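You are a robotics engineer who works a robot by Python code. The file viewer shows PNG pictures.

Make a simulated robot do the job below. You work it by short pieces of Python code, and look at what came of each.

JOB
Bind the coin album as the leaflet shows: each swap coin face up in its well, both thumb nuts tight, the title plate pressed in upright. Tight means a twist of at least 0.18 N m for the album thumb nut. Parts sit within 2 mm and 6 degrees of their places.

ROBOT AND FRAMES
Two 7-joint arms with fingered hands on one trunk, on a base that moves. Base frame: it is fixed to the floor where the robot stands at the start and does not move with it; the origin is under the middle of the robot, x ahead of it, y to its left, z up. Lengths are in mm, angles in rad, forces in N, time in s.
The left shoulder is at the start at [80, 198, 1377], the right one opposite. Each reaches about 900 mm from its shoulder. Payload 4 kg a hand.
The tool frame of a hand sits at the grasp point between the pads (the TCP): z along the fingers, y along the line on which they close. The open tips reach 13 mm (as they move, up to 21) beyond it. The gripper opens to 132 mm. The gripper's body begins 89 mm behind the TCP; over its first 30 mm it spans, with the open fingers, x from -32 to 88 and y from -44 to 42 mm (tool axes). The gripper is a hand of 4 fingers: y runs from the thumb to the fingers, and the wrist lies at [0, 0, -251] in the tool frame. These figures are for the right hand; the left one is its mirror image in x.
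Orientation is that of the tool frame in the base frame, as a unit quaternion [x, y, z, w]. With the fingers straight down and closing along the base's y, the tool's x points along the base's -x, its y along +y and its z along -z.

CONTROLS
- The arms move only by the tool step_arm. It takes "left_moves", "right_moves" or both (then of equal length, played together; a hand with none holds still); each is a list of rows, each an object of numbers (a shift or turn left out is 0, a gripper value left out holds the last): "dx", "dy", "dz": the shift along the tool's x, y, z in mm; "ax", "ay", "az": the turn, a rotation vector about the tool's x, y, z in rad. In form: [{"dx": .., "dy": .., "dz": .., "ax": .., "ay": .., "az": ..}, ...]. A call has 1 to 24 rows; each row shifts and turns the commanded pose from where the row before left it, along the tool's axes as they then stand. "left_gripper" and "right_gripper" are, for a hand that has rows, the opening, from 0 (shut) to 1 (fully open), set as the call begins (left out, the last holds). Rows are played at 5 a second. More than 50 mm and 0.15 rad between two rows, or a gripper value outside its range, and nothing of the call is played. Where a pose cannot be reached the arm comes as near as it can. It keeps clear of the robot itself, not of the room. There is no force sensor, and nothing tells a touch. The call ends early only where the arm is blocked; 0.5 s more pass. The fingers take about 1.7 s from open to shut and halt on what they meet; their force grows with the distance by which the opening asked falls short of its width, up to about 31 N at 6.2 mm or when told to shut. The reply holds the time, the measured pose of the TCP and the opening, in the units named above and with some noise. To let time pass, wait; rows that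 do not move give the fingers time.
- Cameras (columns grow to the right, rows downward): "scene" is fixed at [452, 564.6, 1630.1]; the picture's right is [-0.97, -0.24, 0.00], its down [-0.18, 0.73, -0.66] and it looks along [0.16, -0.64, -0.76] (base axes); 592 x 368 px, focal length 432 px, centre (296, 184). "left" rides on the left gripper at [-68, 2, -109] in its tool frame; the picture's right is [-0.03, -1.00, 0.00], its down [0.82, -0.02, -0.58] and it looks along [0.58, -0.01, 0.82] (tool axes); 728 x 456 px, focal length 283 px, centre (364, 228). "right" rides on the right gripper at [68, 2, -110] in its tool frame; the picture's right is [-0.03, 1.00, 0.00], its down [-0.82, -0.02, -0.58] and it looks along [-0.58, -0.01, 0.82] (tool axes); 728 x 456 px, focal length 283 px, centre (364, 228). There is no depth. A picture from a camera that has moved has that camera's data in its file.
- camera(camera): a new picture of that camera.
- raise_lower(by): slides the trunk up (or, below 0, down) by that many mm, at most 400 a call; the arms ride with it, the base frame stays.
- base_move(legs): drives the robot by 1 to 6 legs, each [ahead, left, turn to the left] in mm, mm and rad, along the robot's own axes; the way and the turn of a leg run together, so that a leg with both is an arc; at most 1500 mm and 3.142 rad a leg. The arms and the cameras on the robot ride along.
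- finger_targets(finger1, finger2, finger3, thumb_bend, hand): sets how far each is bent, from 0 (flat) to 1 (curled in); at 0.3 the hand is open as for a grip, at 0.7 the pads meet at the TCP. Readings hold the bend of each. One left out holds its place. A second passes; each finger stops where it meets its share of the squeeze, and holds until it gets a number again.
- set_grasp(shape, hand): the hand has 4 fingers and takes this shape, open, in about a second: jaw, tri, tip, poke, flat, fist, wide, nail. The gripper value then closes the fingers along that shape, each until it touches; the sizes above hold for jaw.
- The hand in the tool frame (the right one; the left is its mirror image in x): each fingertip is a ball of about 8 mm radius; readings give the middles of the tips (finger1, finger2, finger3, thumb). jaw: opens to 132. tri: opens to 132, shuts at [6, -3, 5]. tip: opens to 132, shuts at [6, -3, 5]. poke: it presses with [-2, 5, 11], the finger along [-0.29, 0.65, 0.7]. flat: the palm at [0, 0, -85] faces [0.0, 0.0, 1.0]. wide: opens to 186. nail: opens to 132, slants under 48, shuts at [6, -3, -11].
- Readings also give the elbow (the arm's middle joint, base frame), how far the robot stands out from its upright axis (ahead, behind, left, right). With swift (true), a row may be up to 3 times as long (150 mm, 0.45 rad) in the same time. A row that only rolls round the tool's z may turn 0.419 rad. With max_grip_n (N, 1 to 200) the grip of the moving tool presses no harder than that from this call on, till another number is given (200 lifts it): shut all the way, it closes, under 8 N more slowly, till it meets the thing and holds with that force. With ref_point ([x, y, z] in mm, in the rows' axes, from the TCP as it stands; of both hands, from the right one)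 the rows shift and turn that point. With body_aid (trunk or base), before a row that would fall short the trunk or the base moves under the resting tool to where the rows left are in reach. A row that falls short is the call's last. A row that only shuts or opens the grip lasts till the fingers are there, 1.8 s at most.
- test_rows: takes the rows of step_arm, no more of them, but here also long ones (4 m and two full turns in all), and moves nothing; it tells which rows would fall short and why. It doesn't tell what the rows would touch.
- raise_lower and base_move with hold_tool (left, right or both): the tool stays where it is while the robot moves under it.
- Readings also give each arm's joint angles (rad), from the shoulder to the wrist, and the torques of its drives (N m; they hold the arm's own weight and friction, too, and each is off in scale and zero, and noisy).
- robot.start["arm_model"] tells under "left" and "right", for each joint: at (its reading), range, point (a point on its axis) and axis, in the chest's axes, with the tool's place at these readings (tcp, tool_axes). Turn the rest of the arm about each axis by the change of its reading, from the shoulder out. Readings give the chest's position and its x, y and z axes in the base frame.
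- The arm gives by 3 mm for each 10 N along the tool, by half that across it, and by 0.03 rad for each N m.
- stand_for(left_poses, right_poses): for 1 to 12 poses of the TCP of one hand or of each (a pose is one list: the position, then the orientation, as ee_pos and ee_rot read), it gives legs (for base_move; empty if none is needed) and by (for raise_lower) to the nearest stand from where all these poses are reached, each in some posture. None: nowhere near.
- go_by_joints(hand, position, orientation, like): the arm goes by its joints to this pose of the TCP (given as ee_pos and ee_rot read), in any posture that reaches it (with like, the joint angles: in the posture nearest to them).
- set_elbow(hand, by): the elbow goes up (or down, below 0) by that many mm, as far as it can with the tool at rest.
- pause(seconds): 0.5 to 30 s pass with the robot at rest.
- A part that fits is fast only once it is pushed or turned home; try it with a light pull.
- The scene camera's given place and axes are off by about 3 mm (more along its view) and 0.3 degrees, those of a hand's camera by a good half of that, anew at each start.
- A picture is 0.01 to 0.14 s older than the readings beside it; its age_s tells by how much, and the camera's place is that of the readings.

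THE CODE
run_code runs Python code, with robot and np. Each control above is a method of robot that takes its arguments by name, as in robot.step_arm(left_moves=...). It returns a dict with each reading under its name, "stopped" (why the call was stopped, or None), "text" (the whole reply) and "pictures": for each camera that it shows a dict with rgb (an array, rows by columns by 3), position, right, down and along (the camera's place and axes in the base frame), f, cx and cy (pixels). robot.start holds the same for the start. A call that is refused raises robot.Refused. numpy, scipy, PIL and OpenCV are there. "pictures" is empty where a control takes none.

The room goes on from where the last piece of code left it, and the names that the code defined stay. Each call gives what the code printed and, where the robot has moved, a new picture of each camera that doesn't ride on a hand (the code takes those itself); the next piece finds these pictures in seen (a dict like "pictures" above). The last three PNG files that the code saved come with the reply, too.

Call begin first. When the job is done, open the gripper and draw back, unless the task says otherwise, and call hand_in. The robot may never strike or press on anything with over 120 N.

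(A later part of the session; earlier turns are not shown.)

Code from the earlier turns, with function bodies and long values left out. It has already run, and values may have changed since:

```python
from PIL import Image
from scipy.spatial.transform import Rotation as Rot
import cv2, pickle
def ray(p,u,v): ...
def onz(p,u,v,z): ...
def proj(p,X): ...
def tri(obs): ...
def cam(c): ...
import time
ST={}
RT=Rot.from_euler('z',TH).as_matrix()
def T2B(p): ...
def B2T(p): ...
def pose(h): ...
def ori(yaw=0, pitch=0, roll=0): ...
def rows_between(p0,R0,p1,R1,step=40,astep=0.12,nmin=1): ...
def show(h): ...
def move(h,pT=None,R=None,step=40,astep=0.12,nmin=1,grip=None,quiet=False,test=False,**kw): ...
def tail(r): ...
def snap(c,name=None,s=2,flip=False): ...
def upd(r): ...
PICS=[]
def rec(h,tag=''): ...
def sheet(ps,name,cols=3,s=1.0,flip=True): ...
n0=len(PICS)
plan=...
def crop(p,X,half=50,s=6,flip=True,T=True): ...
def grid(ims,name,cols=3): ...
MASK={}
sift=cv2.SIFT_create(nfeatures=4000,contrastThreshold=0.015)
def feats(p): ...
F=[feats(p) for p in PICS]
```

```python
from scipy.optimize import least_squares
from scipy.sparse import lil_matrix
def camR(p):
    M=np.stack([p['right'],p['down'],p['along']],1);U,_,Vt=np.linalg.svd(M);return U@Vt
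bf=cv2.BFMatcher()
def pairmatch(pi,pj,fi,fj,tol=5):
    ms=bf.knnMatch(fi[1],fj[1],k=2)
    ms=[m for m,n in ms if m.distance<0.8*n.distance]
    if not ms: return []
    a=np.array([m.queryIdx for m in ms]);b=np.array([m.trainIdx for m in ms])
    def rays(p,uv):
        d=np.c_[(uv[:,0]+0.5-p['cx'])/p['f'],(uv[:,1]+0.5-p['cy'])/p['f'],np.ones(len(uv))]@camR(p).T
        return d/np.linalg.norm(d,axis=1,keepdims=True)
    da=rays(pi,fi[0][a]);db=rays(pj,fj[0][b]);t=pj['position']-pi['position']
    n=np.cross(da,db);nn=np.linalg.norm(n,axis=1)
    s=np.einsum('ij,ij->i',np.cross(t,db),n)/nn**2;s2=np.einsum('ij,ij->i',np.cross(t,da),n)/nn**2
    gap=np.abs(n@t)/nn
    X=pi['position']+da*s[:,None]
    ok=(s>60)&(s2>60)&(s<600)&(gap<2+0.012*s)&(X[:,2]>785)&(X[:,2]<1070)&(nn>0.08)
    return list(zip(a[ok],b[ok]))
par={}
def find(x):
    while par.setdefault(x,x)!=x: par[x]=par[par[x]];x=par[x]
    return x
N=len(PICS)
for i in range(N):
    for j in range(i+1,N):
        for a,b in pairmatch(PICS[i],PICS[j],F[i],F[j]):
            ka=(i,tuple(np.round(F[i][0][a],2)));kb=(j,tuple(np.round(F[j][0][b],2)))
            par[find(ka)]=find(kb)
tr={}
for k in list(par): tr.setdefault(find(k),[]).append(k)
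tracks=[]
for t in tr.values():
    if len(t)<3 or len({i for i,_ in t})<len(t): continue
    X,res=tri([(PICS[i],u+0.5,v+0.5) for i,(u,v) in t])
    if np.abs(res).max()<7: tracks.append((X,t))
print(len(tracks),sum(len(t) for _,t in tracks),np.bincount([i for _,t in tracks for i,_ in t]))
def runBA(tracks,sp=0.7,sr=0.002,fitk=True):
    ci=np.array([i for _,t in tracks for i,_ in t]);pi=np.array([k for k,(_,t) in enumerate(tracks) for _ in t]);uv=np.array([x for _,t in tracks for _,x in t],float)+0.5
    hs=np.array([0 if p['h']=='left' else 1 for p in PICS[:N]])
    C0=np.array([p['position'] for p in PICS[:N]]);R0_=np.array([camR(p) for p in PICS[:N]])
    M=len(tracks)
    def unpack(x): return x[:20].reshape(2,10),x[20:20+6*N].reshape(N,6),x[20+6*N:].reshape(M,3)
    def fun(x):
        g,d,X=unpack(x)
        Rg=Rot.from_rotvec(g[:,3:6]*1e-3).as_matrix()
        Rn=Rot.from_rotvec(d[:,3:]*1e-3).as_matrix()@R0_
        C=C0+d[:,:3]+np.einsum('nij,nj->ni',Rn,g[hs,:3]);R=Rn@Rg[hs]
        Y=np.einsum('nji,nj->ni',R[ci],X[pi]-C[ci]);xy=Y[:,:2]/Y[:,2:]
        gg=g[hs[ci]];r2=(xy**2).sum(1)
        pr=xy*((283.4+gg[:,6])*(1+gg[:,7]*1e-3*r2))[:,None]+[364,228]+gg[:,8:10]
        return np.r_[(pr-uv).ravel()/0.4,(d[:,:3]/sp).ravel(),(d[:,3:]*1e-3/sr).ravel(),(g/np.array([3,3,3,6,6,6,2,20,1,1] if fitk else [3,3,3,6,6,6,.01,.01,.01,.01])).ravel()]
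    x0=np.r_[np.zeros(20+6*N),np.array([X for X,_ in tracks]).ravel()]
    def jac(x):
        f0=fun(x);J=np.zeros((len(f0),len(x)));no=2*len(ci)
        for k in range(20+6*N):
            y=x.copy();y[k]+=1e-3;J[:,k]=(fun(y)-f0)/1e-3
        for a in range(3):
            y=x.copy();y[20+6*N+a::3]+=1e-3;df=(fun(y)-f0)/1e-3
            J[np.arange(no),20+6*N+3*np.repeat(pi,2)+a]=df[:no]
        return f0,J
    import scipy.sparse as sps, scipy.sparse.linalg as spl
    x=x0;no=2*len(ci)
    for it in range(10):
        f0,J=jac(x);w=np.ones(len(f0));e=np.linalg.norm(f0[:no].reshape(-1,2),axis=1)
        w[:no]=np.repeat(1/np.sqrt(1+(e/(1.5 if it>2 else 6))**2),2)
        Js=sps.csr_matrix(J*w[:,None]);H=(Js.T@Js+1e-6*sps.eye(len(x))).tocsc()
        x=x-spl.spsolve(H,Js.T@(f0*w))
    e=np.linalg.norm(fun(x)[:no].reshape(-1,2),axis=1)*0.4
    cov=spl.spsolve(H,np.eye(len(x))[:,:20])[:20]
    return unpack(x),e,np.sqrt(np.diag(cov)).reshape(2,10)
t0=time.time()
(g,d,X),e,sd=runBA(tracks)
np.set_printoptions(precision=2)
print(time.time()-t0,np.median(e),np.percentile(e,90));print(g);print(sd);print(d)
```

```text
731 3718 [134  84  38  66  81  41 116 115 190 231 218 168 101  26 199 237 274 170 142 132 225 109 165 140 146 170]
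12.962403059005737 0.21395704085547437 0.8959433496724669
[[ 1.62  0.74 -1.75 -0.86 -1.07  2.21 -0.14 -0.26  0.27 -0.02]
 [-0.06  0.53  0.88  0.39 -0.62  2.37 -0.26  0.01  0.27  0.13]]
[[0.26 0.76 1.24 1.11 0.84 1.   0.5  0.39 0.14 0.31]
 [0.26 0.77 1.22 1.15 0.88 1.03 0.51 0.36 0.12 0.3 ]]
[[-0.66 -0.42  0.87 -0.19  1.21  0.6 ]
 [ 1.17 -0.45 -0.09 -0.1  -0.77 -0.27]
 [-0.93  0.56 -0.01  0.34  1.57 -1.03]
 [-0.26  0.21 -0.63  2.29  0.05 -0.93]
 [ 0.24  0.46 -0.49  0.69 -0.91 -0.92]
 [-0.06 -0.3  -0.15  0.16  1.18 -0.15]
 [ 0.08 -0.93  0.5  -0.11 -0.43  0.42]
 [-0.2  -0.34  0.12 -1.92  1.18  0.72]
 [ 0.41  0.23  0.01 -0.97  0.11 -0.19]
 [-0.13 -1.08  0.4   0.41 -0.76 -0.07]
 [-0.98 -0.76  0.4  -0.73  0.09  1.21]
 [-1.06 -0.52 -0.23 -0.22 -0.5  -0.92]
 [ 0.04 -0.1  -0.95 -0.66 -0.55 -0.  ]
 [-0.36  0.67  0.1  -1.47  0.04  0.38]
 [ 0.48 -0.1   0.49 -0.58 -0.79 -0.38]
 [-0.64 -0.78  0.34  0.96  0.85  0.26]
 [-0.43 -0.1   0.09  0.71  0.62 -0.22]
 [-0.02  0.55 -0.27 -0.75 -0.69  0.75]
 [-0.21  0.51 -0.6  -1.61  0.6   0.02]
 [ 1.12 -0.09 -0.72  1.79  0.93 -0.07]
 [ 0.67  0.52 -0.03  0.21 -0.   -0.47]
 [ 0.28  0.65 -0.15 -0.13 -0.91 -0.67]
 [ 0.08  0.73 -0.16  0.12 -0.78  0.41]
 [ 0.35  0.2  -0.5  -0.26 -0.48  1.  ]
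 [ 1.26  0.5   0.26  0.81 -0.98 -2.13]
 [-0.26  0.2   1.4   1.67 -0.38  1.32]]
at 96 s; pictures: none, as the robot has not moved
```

```python
tracks2=[(X[k],[(i,(u-0.25,v-0.25)) for i,(u,v) in t]) for k,(_,t) in enumerate(tracks)]
(g,d,X),e,sd=runBA(tracks2,fitk=False)
print(np.median(e));print(g[:,:6]);print(sd[:,:6]);print(d.std(0))
HE={'left':g[0,:6].copy(),'right':g[1,:6].copy()}
def corr(p,dd=np.zeros(6),h=None):
    h=h or p['h'];q=dict(p)
    Rn=Rot.from_rotvec(dd[3:]*1e-3).as_matrix()@camR(p)
    q['position']=p['position']+dd[:3]+Rn@HE[h][:3];R=Rn@Rot.from_rotvec(HE[h][3:]*1e-3).as_matrix()
    q['right'],q['down'],q['along']=R.T;q['dd']=dd;q['raw']=p;return q
CP=[corr(p,d[i]) for i,p in enumerate(PICS)]
MAPX=X.copy()
print(np.histogram(X[:,2],bins=np.arange(795,850,1.0))[0])
def ortho(p,u0,u1,v0,v1,z,s=4,gridmm=0):
    # picture: up = +u, left = +v
    us=u1-(np.arange(int((u1-u0)*s))+0.5)/s;vs=v1-(np.arange(int((v1-v0)*s))+0.5)/s
    U,V=np.meshgrid(us,vs,indexing='ij');P=np.stack([U,V,np.full_like(U,z)],-1).reshape(-1,3)@RT.T
    uv=(proj(p,P)-0.5).reshape(U.shape+(2,)).astype(np.float32)
    im=cv2.remap(p['rgb'],uv[...,0],uv[...,1],cv2.INTER_CUBIC)
    if gridmm:
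        for u in range(int(np.ceil(u0/gridmm))*gridmm,int(u1)+1,gridmm):
            y=int((u1-u)*s);cv2.line(im,(0,y),(12,y),(255,0,0),1);cv2.putText(im,str(u),(14,y+4),0,0.4,(255,0,0),1)
        for v in range(int(np.ceil(v0/gridmm))*gridmm,int(v1)+1,gridmm):
            x=int((v1-v)*s);cv2.line(im,(x,0),(x,12),(255,0,0),1);cv2.putText(im,str(v),(x-12,24),0,0.4,(255,0,0),1)
    return Image.fromarray(im)
ortho(CP[9],570,780,-200,150,823,4,20).save('a.png')
ortho(CP[0],440,580,-160,160,806,4,20).save('b.png')
ortho(CP[2],440,780,150,460,840,3,20).save('c.png')
```

```text
0.21355136090839777
[[ 1.61  0.86 -1.96 -1.41 -1.14  2.26]
 [-0.06  0.53  0.66 -0.09 -0.62  2.44]]
[[0.24 0.75 1.15 0.67 0.82 1.  ]
 [0.25 0.76 1.14 0.69 0.85 1.02]]
[0.61 0.53 0.51 0.99 0.75 0.76]
[  1   1   1   2   1   6   4   9   3  13  21  50   9  15  14  24  30  11   5   8   4   3   9   5   5   4   8  23 243 123   9   4   5   1   0   8   4   1   0
   1   1   0   0   1   0   1   0   1   1   3   0   0   0   2]
at 96 s; pictures: a.png, b.png, c.png
```

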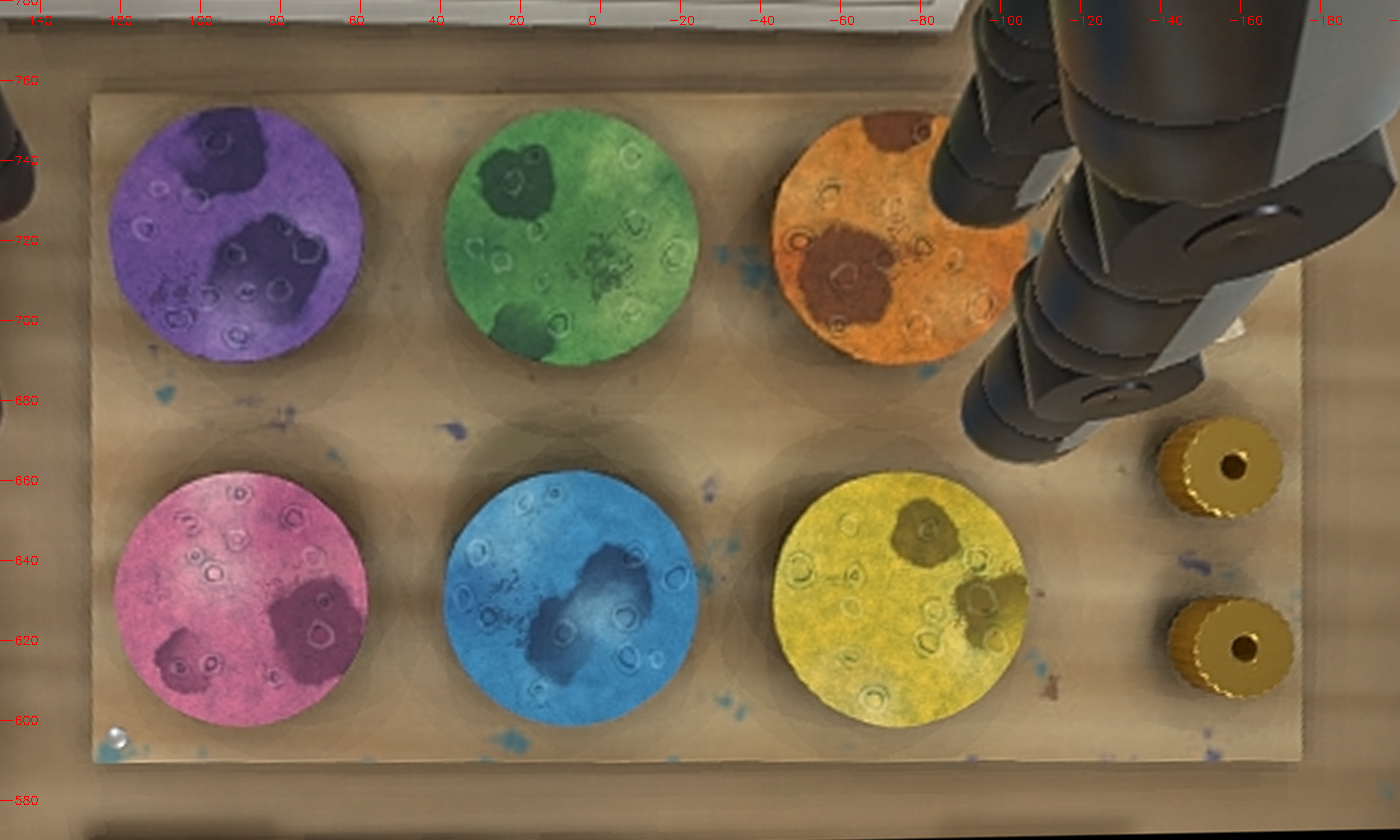

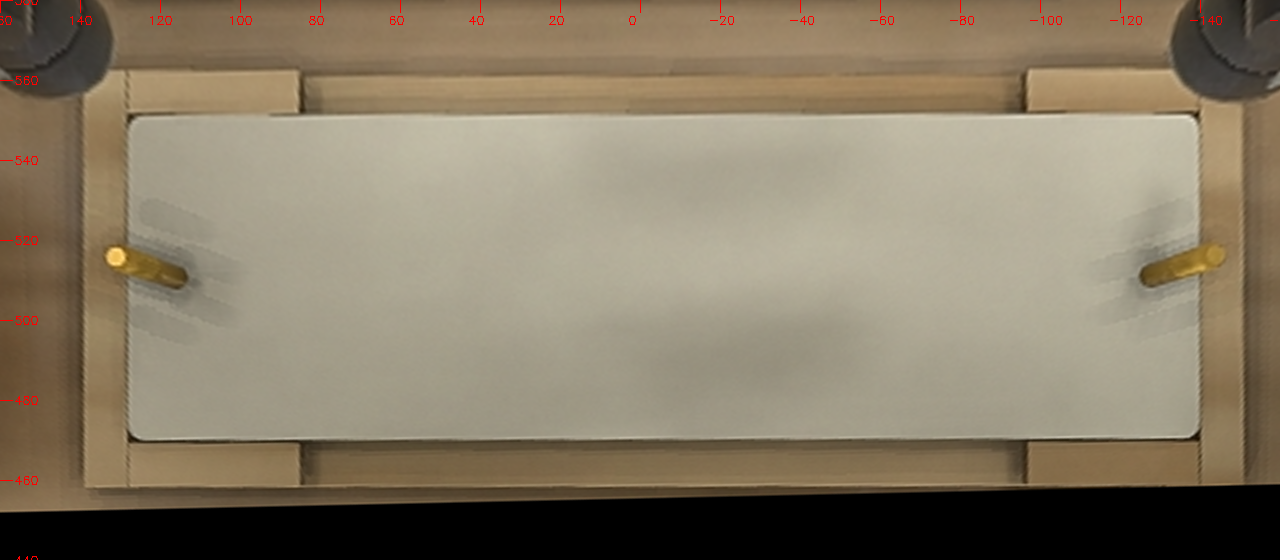

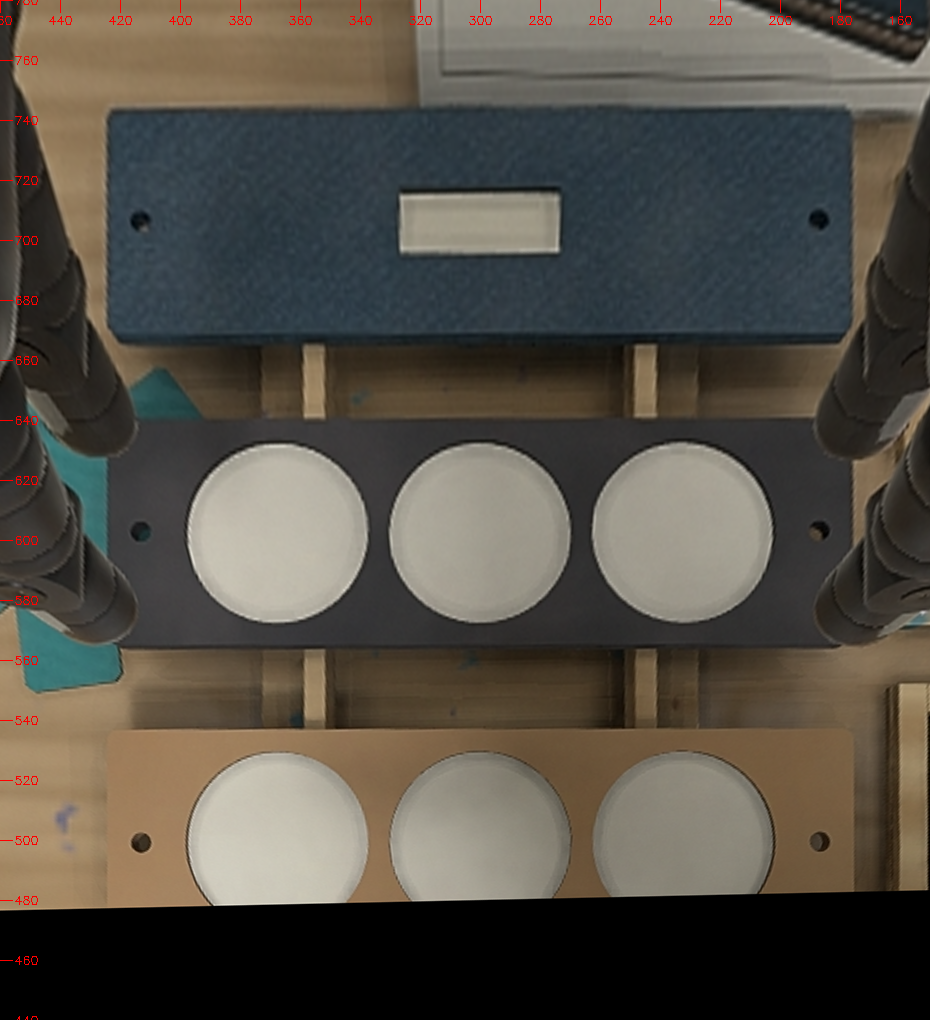

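```python
from scipy.ndimage import map_coordinates, gaussian_filter, gaussian_filter1d
def imgf(p):
    if 'F_' not in p: p['F_']=gaussian_filter(p['rgb'].astype(np.float32),(0.5,0.5,0))
    return p['F_']
def edge_search(p,P,Pn,rng=4,thr=6,mask=True,pol=None):
    # P: Nx3 base points, Pn: same points moved along curve tangent ; returns idx, found uv, normal
    uv=proj(p,P);t=proj(p,Pn)-uv;t/=np.linalg.norm(t,axis=1,keepdims=True)+1e-12;n=np.c_[t[:,1],-t[:,0]]
    H,W=p['rgb'].shape[:2]
    ok=(uv[:,0]>rng+2)&(uv[:,0]<W-rng-2)&(uv[:,1]>rng+2)&(uv[:,1]<H-rng-2)&((P-p['position'])@p['along']>20)
    m=p.get('mask',MASK.get(p.get('h')) if mask else None)
    if m is not None: ok&=m[np.clip(uv[:,1].astype(int),0,H-1),np.clip(uv[:,0].astype(int),0,W-1)]>0
    idx=np.where(ok)[0]
    if len(idx)==0: return idx,np.zeros((0,2)),np.zeros((0,2))
    s=np.arange(-rng-1,rng+1.01,0.25)
    Q=uv[idx,None,:]+n[idx,None,:]*s[None,:,None]-0.5
    I=np.stack([map_coordinates(imgf(p)[...,c],[Q[...,1],Q[...,0]],order=1,mode='nearest') for c in range(3)],-1)
    D=gaussian_filter1d(I,2,axis=1,order=1)*4
    G=np.linalg.norm(D,axis=2) if pol is None else D@np.array(pol,float)/np.linalg.norm(pol)
    Gs=G[:,4:-4];k=Gs.argmax(1)+4;a=np.arange(len(idx))
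    den=G[a,k-1]-2*G[a,k]+G[a,k+1];off=np.clip(0.5*(G[a,k-1]-G[a,k+1])/np.where(den==0,-1,den),-1,1)
    good=(G[a,k]>thr)&(k>4)&(k<len(s)-5)
    return idx[good],(uv[idx]+n[idx]*(s[k]+off*0.25)[:,None])[good],n[idx][good]
def fit_model(ps,model,x0,free=None,rngs=(6,3,2,1.5),thr=6,verbose=False,pol=None,prior=None):
    x=np.array(x0,float);free=list(range(len(x))) if free is None else list(free)
    for rng in rngs:
        P,Pn=model(x);obs=[]
        for p in ps:
            i,q,n=edge_search(p,P,Pn,rng,thr,pol=pol)
            if len(i)>=3: obs.append((p,i,q,n))
        def fun(y):
            xx=x.copy();xx[free]=y;P,_=model(xx)
            r=np.concatenate([((proj(p,P[i])-q)*n).sum(1) for p,i,q,n in obs])
            if prior is not None: r=np.r_[r,(y-np.array(x0,float)[free])/np.array(prior)*0.3]
            return r
        if not obs: return x,dict(n=0,med=9)
        s=least_squares(fun,x[free],loss='cauchy',f_scale=max(0.35,rng/6));x[free]=s.x
    return x,dict(n=len(s.fun),med=round(float(np.median(np.abs(s.fun))),2),views=len(obs))
def circle(x,n=72,a0=0,a1=2*np.pi):
    a=np.linspace(a0,a1,n,endpoint=False)
    f=lambda a:np.c_[x[0]+x[3]*np.cos(a),x[1]+x[3]*np.sin(a),np.full(len(a),x[2])]@RT.T
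    return f(a),f(a+1e-3)
def overlay(p,Ps,s=3,box=None,flip=True,cols=[(255,0,0),(0,255,0),(0,255,255),(255,0,255),(255,255,0)]):
    H,W=p['rgb'].shape[:2];x0,y0,x1,y1=box or (0,0,W,H)
    im=np.array(Image.fromarray(p['rgb']).crop((x0,y0,x1,y1)).resize((int((x1-x0)*s),int((y1-y0)*s)),Image.BICUBIC))
    for k,P in enumerate(Ps):
        for u,v in (proj(p,P)-[x0,y0])*s:
            if abs(u)<1e4 and abs(v)<1e4: cv2.circle(im,(int(u),int(v)),1,cols[k%len(cols)],-1)
    im=Image.fromarray(im);return im.rotate(180) if flip else im
COIN={}
for n,c in dict(purple=(721,91),green=(721,7),orange=(720.5,-75),pink=(630,90),blue=(630.5,7),yellow=(630,-75)).items():
    x,info=fit_model(CP,circle,[*c,823.5,32]);COIN[n]=x;print(n,x,info)
NUT={}
for n,c in dict(far=(663.5,-158),near=(618,-161)).items():
    x,info=fit_model(CP,lambda x:circle(x,24),[*c,823,3],rngs=(5,3,2,1.5),pol=(1,1,0));print(n,x,info)
    x,info=fit_model(CP,lambda x:circle(x,24),[*c,823,3],rngs=(5,3,2,1.5),pol=(-1,-1,0));print(n,x,info)
    x,info=fit_model(CP,lambda x:circle(x,48),[*c,823,12],rngs=(5,3,2,1.5));print(n,x,info)
o=B2T(CP[2]['position'])
def rez(u,v,z0,z1): return (o+(np.array([u,v,z0])-o)*(z1-o[2])/(z0-o[2]))
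WELL={}
for n,u in dict(brown=499,dark=602.5).items():
    for k,v in enumerate((367.5,300,232.5)):
        c=rez(u,v,840,826);x,info=fit_model(CP,circle,[*c,32.5],rngs=(8,5,3,2,1.5));WELL[n,k]=x;print(n,k,x,info)
```

```text
purple [721.16  90.95 823.73  31.62] {'n': 948, 'med': 0.19, 'views': 17}
green [720.24   7.39 823.72  31.77] {'n': 1038, 'med': 0.19, 'views': 20}
orange [720.43 -74.64 823.65  31.79] {'n': 1176, 'med': 0.19, 'views': 19}
pink [630.12  89.51 823.72  31.66] {'n': 1338, 'med': 0.15, 'views': 23}
blue [630.29   7.29 823.68  31.74] {'n': 1234, 'med': 0.16, 'views': 22}
yellow [630.38 -74.78 823.54  31.85] {'n': 1276, 'med': 0.18, 'views': 19}
far [ 663.15 -157.61  820.53    0.23] {'n': 121, 'med': 0.17, 'views': 12}
far [ 663.54 -160.5   820.34    3.12] {'n': 360, 'med': 0.16, 'views': 15}
far [ 663.64 -160.57  819.87   12.65] {'n': 696, 'med': 0.21, 'views': 15}
near [ 617.7  -173.54  811.78   -0.06] {'n': 50, 'med': 0.17, 'views': 5}
near [ 617.51 -163.35  820.33    3.18] {'n': 360, 'med': 0.19, 'views': 15}
near [ 617.49 -163.36  819.93   12.53] {'n': 711, 'med': 0.26, 'views': 15}
brown 0 [499.68 371.57 826.2   31.84] {'n': 310, 'med': 0.26, 'views': 5}
brown 1 [499.66 299.67 826.24  31.81] {'n': 428, 'med': 0.33, 'views': 8}
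brown 2 [499.82 227.39 826.2   31.79] {'n': 574, 'med': 0.28, 'views': 11}
dark 0 [609.59 371.75 826.35  32.08] {'n': 532, 'med': 0.21, 'views': 9}
dark 1 [609.76 299.8  826.47  32.1 ] {'n': 731, 'med': 0.23, 'views': 13}
dark 2 [609.91 227.62 826.15  32.06] {'n': 855, 'med': 0.2, 'views': 16}
at 96 s; pictures: none, as the robot has not moved
```

```python
def recc(h,tag=''):
    p=rec(h,tag);q=corr(p);CP.append(q);return q
r=move('right',[600,-120,950],ori(0,0),astep=0.14)
r=move('right',[600,-150,950],ori(90,0),astep=0.14)
r=move('right',[590,-110,872],ori(90,0,45),test=True)
r=move('right',[590,-110,872],ori(90,0,45))
p=recc('right','side');print(B2T(p['position']),ST['right_elbow'])
Image.fromarray(p['rgb']).rotate(180).resize((1820,1140),Image.LANCZOS).save('a.png')
```

```text
right T [ 600.1 -122.9  948.2] yaw,pitch,roll [0.01, 0.05, 0.47] w 132.1 q [-0.166, -0.047, 0.819, 1.147, 2.187, 2.47, 0.777] t 98.9
right T [ 600.1 -149.5  951. ] yaw,pitch,roll [90.35, -0.16, -0.6] w 132.1 q [-0.112, -0.157, 1.079, 0.923, 2.262, 2.342, -0.764] t 101.7
right hand would fall short: row 5, 6, 7 (row 5: joint 5 at its end (1 is at the shoulder); short by 3.0 mm and 0.035 rad; another posture of the arm reaches the last pose; with body_aid the robot looks for a place from which the rows are in reach)
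right fingertips at the last pose, as now bent (base frame): [[466.0, -251.0, 855.0], [473.0, -227.0, 881.0], [615.0, -266.0, 881.0], [609.0, -291.0, 856.0]]
  >> right hand out of reach, approached as far as the arm can: row 5 (row 5: joint 5 at its end (1 is at the shoulder); short by 3.0 mm and 0.035 rad)
right T [ 594.3 -123.   895.4] yaw,pitch,roll [90.07, 0.03, 30.44] w 132.1 q [0.129, -0.065, 0.716, 1.121, 2.866, 2.269, -0.829] t 103.4
[ 592.06 -237.93  956.52] [219.2, -281.9, 1088.1]
at 104 s; pictures: scene, a.png
```

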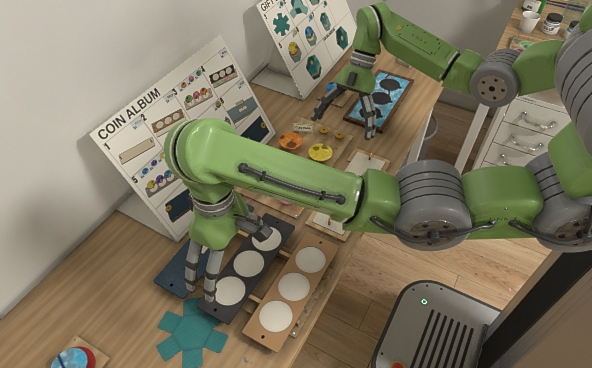

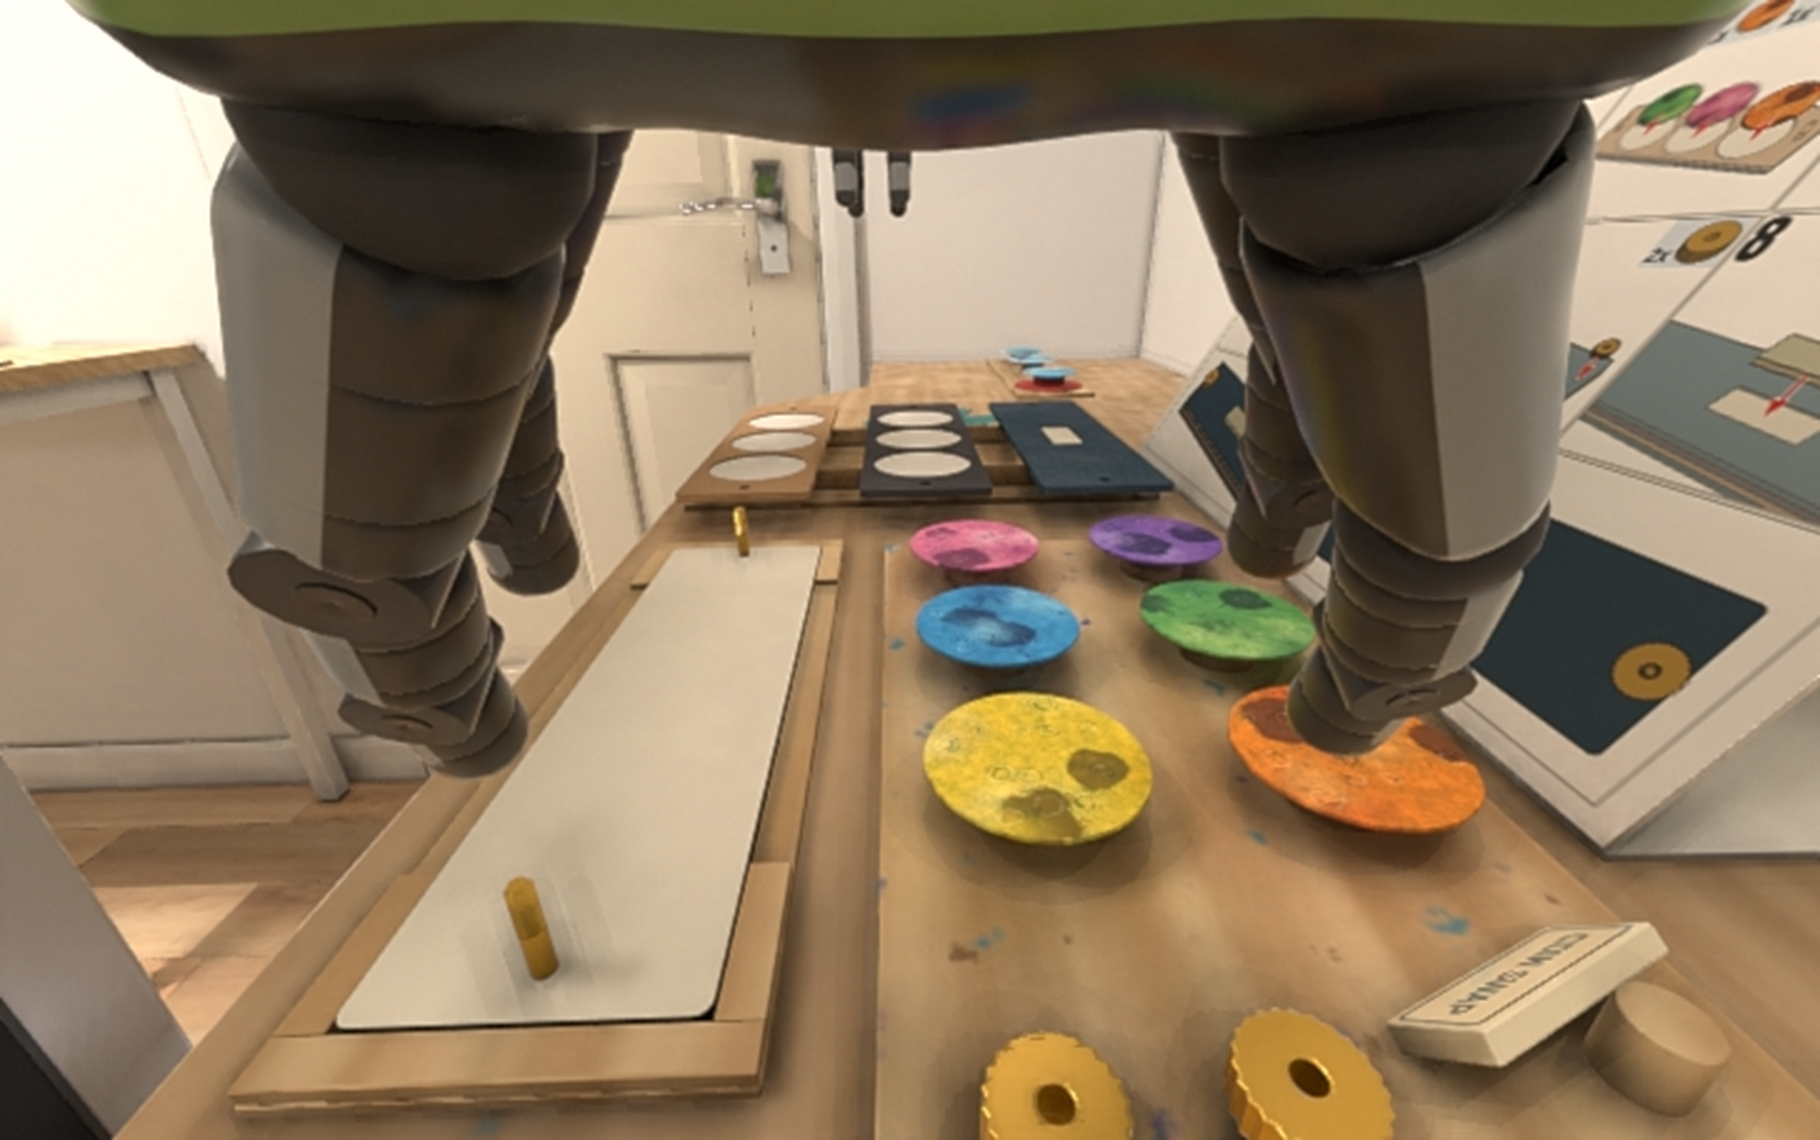

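```python
r=move('right',[600,-220,980],ori(90,0,0))
r=move('right',[580,-300,1000],ori(0,0,0))
r=move('left',[600,380,960],ori(90,0,0))
r=move('left',[600,390,875],ori(90,0,-48),test=True)
r=move('left',[600,390,875],ori(90,0,-48))
p=recc('left','side');print(B2T(p['position']),ST['left_elbow'])
Image.fromarray(p['rgb']).rotate(180).resize((1820,1140),Image.LANCZOS).save('a.png')
r=move('left',[560,90,875],ori(90,0,-48))
p=recc('left','side');print(B2T(p['position']),ST['left_elbow'])
Image.fromarray(p['rgb']).rotate(180).resize((1820,1140),Image.LANCZOS).save('b.png')
```

```text
right T [ 598.1 -220.9  982.3] yaw,pitch,roll [89.61, 0.16, 0.02] w 132.1 q [0.058, -0.169, 1.182, 0.977, 2.059, 2.625, -1.133] t 105.3
right T [ 579.5 -298.5 1002.3] yaw,pitch,roll [0.13, -0.34, -0.05] w 132.1 q [0.244, -0.182, 1.169, 1.007, 2.026, 2.656, 0.215] t 108.6
left T [600.4 380.4 959.5] yaw,pitch,roll [89.45, 0.21, 0.27] w 131.8 q [0.4, -0.047, 1.192, 0.632, 2.356, 2.213, -1.194] t 111.8
left hand would fall short: row 8 (row 8: joint 5 at its end (1 is at the shoulder); short by 10.0 mm and 0.105 rad; the last pose is in reach with the trunk moved by -50.0 mm; with body_aid the robot looks for a place from which the rows are in reach)
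left fingertips at the last pose, as now bent (base frame): [[612.0, 245.0, 859.0], [606.0, 222.0, 885.0], [749.0, 184.0, 885.0], [755.0, 207.0, 858.0]]
  >> left hand out of reach, approached as far as the arm can: row 8 (row 8: joint 5 at its end (1 is at the shoulder); short by 11.0 mm and 0.105 rad)
left T [599.8 387.1 889.4] yaw,pitch,roll [90.17, 0.12, -40.83] w 131.8 q [0.688, 0.644, 0.415, 0.3, 2.855, 2.292, -1.511] t 114.6
[598.9  513.59 927.38] [452.6, 254.9, 1179.6]
  >> left hand out of reach, approached as far as the arm can: row 5 (row 5: joint 5 at its end (1 is at the shoulder); short by 9.0 mm and 0.0 rad)
left T [578.  212.5 881.5] yaw,pitch,roll [90.39, -0.09, -45.06] w 131.8 q [0.44, 0.157, 0.386, 1.131, 2.878, 2.553, -1.269] t 117.0
[578.45 340.24 908.64] [357.1, 169.9, 1063.1]
at 118 s; pictures: scene, a.png, b.png
```

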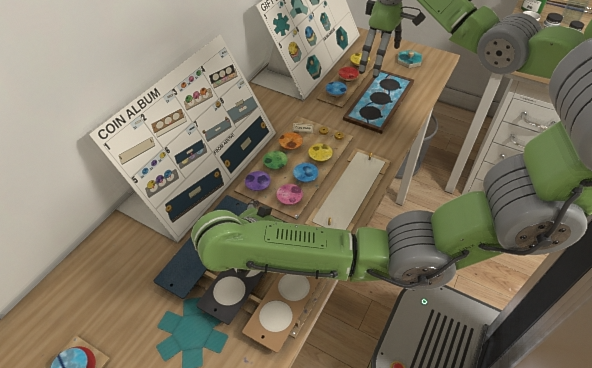

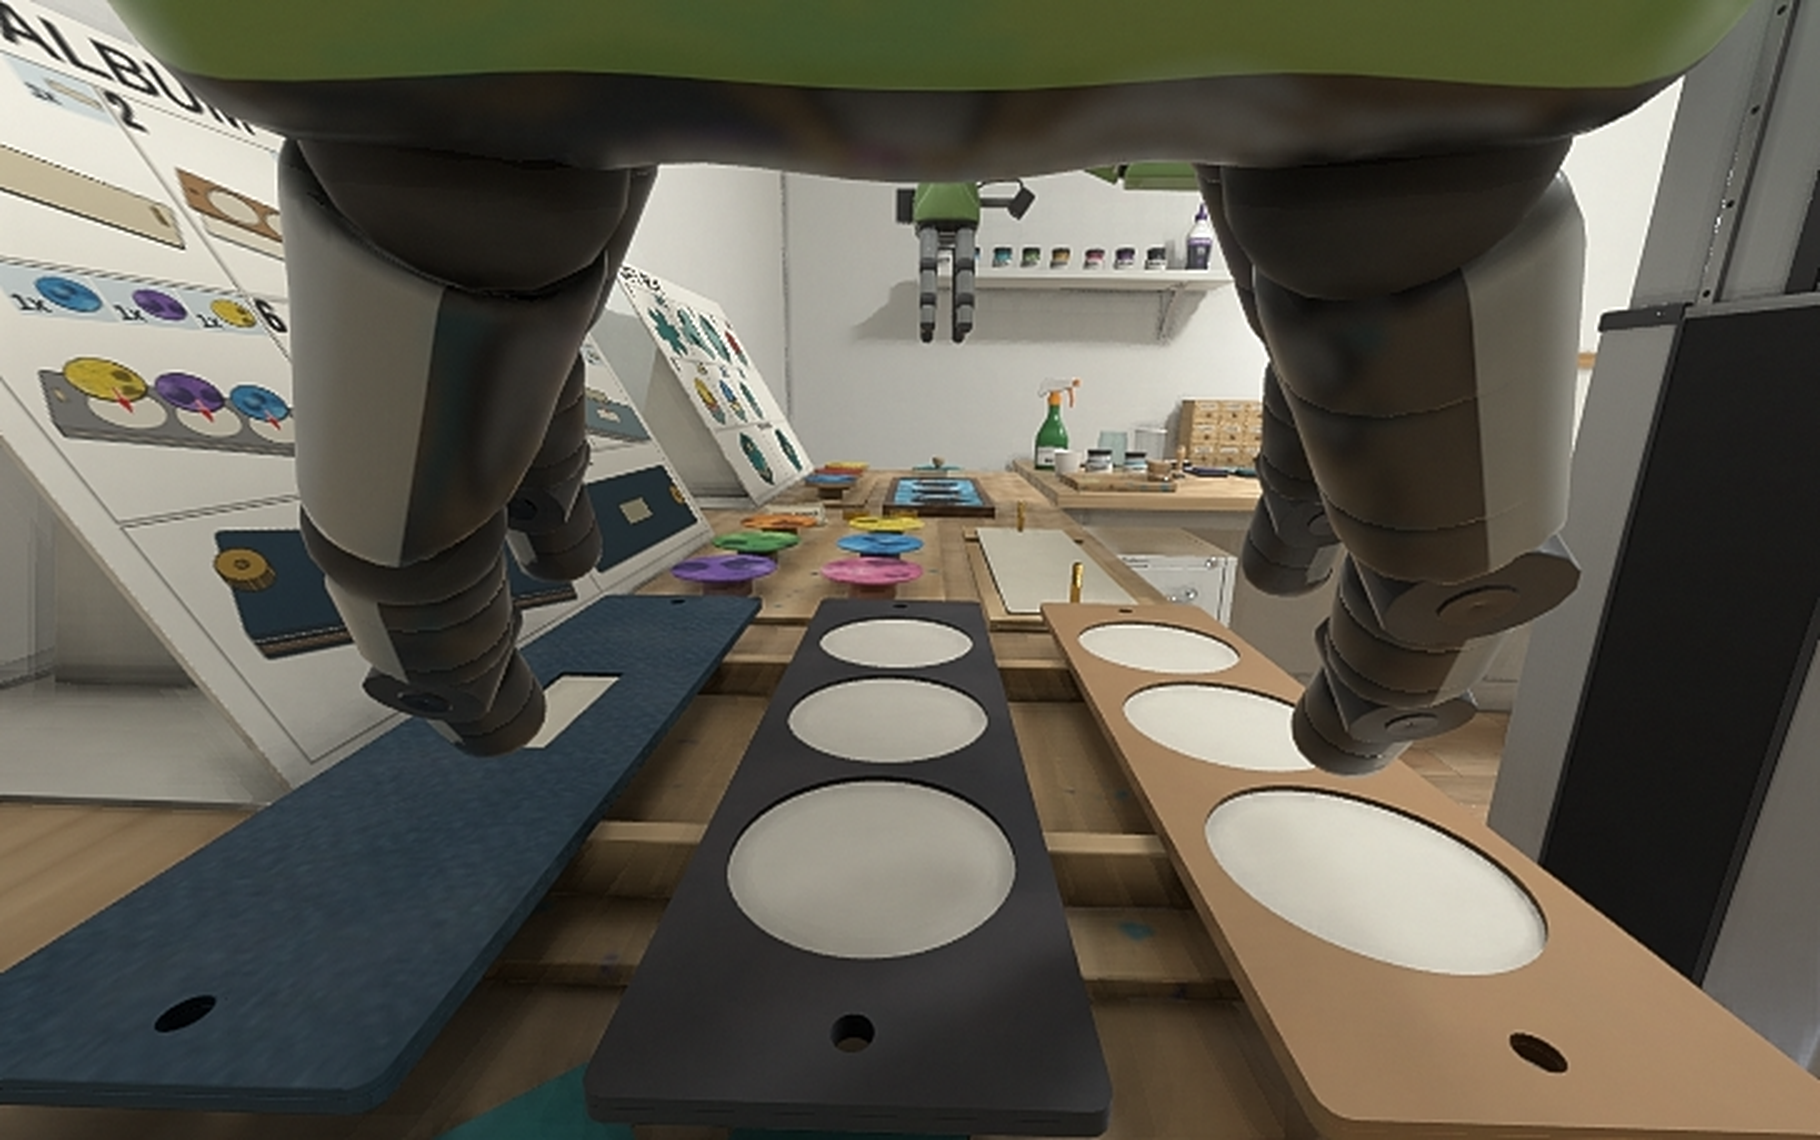

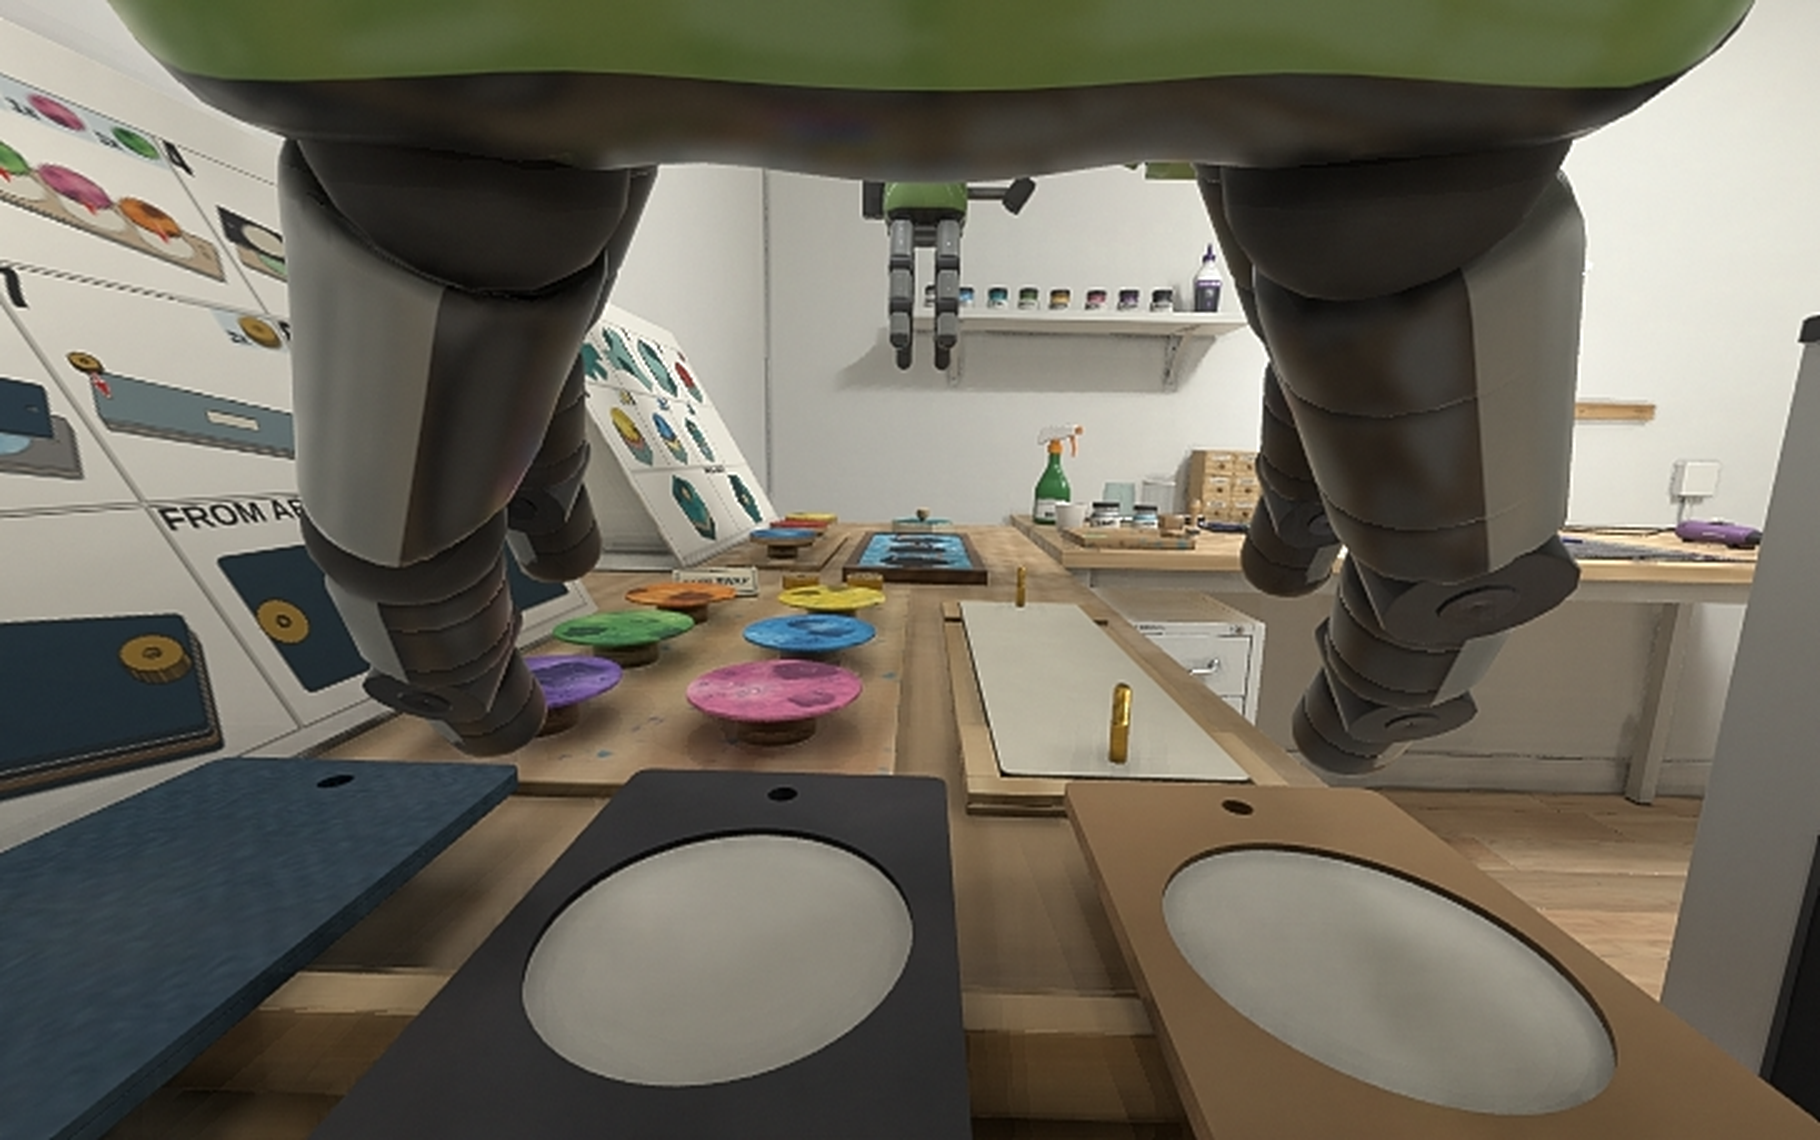

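```python
r=move('left',[580,260,960],ori(90,0,0))
def rect(x,n=30,m=10,inset=6):
    # x: cu,cv,z,half_u,half_v,yaw(deg)
    hu,hv=x[3],x[4];a=np.linspace(-1,1,n)*(hv-inset);b=np.linspace(-1,1,m)*(hu-inset)
    P=np.r_[np.c_[np.full(n,hu),a],np.c_[b[::-1],np.full(m,hv)],np.c_[np.full(n,-hu),a[::-1]],np.c_[b,np.full(m,-hv)]]
    D=np.r_[np.tile([0,1],(n,1)),np.tile([-1,0],(m,1)),np.tile([0,-1],(n,1)),np.tile([1,0],(m,1))]*0.05
    c,s=np.cos(np.radians(x[5])),np.sin(np.radians(x[5]));Rz=np.array([[c,-s],[s,c]])
    f=lambda P:np.c_[P@Rz.T+x[:2],np.full(len(P),x[2])]@RT.T
    return f(P),f(P+D)
HOLE={}
for n,u in dict(brown=499.7,dark=609.8,blue=719.8).items():
    for k,v in enumerate((420.5,178.8)):
        x,info=fit_model(CP,lambda x:circle(x,24),[u,v,827.5,3.6],rngs=(3,2,1.5),thr=4,pol=(-1,-1,-1));HOLE[n,k]=x;print(n,k,x,info)
    x,info=fit_model(CP,rect,[u,299.7,827.5,40,132.5,0],rngs=(3,2,1.5),thr=3);print(n,x,info)
x,info=fit_model(CP,rect,[510.7,-6,808,40,132.5,0],rngs=(3,2,1.5),thr=3);print('back',x,info)
x,info=fit_model(CP,lambda x:rect(x,20,8,2),[720,299.7,827,11,28.5,0],rngs=(3,2,1.5),thr=3);print('recess',x,info)
ims=[crop(CP[i],[510.5,115,820],30,10) for i in (0,1,7,8,12,-1)]+[crop(CP[i],[510.5,-127,820],30,10) for i in (0,11,18,20,24,-3)]
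grid([i.resize((450,450)) for i in ims],'a',4)
```

```text
left T [579.4 258.6 959.1] yaw,pitch,roll [89.93, 0.09, -0.07] w 131.8 q [0.15, -0.143, 0.935, 1.206, 2.042, 2.646, -1.253] t 119.4
brown 0 [499.29 420.14 827.16   3.46] {'n': 134, 'med': 0.3, 'views': 6}
brown 1 [499.83 179.42 827.12   3.43] {'n': 286, 'med': 0.18, 'views': 13}
brown [499.51 299.75 827.18  40.21 132.39   0.15] {'n': 604, 'med': 0.24, 'views': 15}
dark 0 [609.43 419.82 827.49   3.49] {'n': 165, 'med': 0.19, 'views': 8}
dark 1 [609.95 179.57 827.3    3.45] {'n': 327, 'med': 0.18, 'views': 17}
dark [609.71 299.86 827.11  40.09 132.3    0.13] {'n': 860, 'med': 0.2, 'views': 21}
blue 0 [719.48 420.14 827.36   3.5 ] {'n': 140, 'med': 0.21, 'views': 9}
blue 1 [720.05 179.82 827.27   3.4 ] {'n': 279, 'med': 0.18, 'views': 14}
blue [719.88 300.22 827.09  40.18 132.55   0.13] {'n': 769, 'med': 0.2, 'views': 22}
back [510.15  -5.87 809.15  40.05 132.09   0.1 ] {'n': 1220, 'med': 0.16, 'views': 25}
recess [719.83 300.05 826.38  11.04  28.16   0.2 ] {'n': 565, 'med': 0.22, 'views': 13}
at 119 s; pictures: scene, a.png
```

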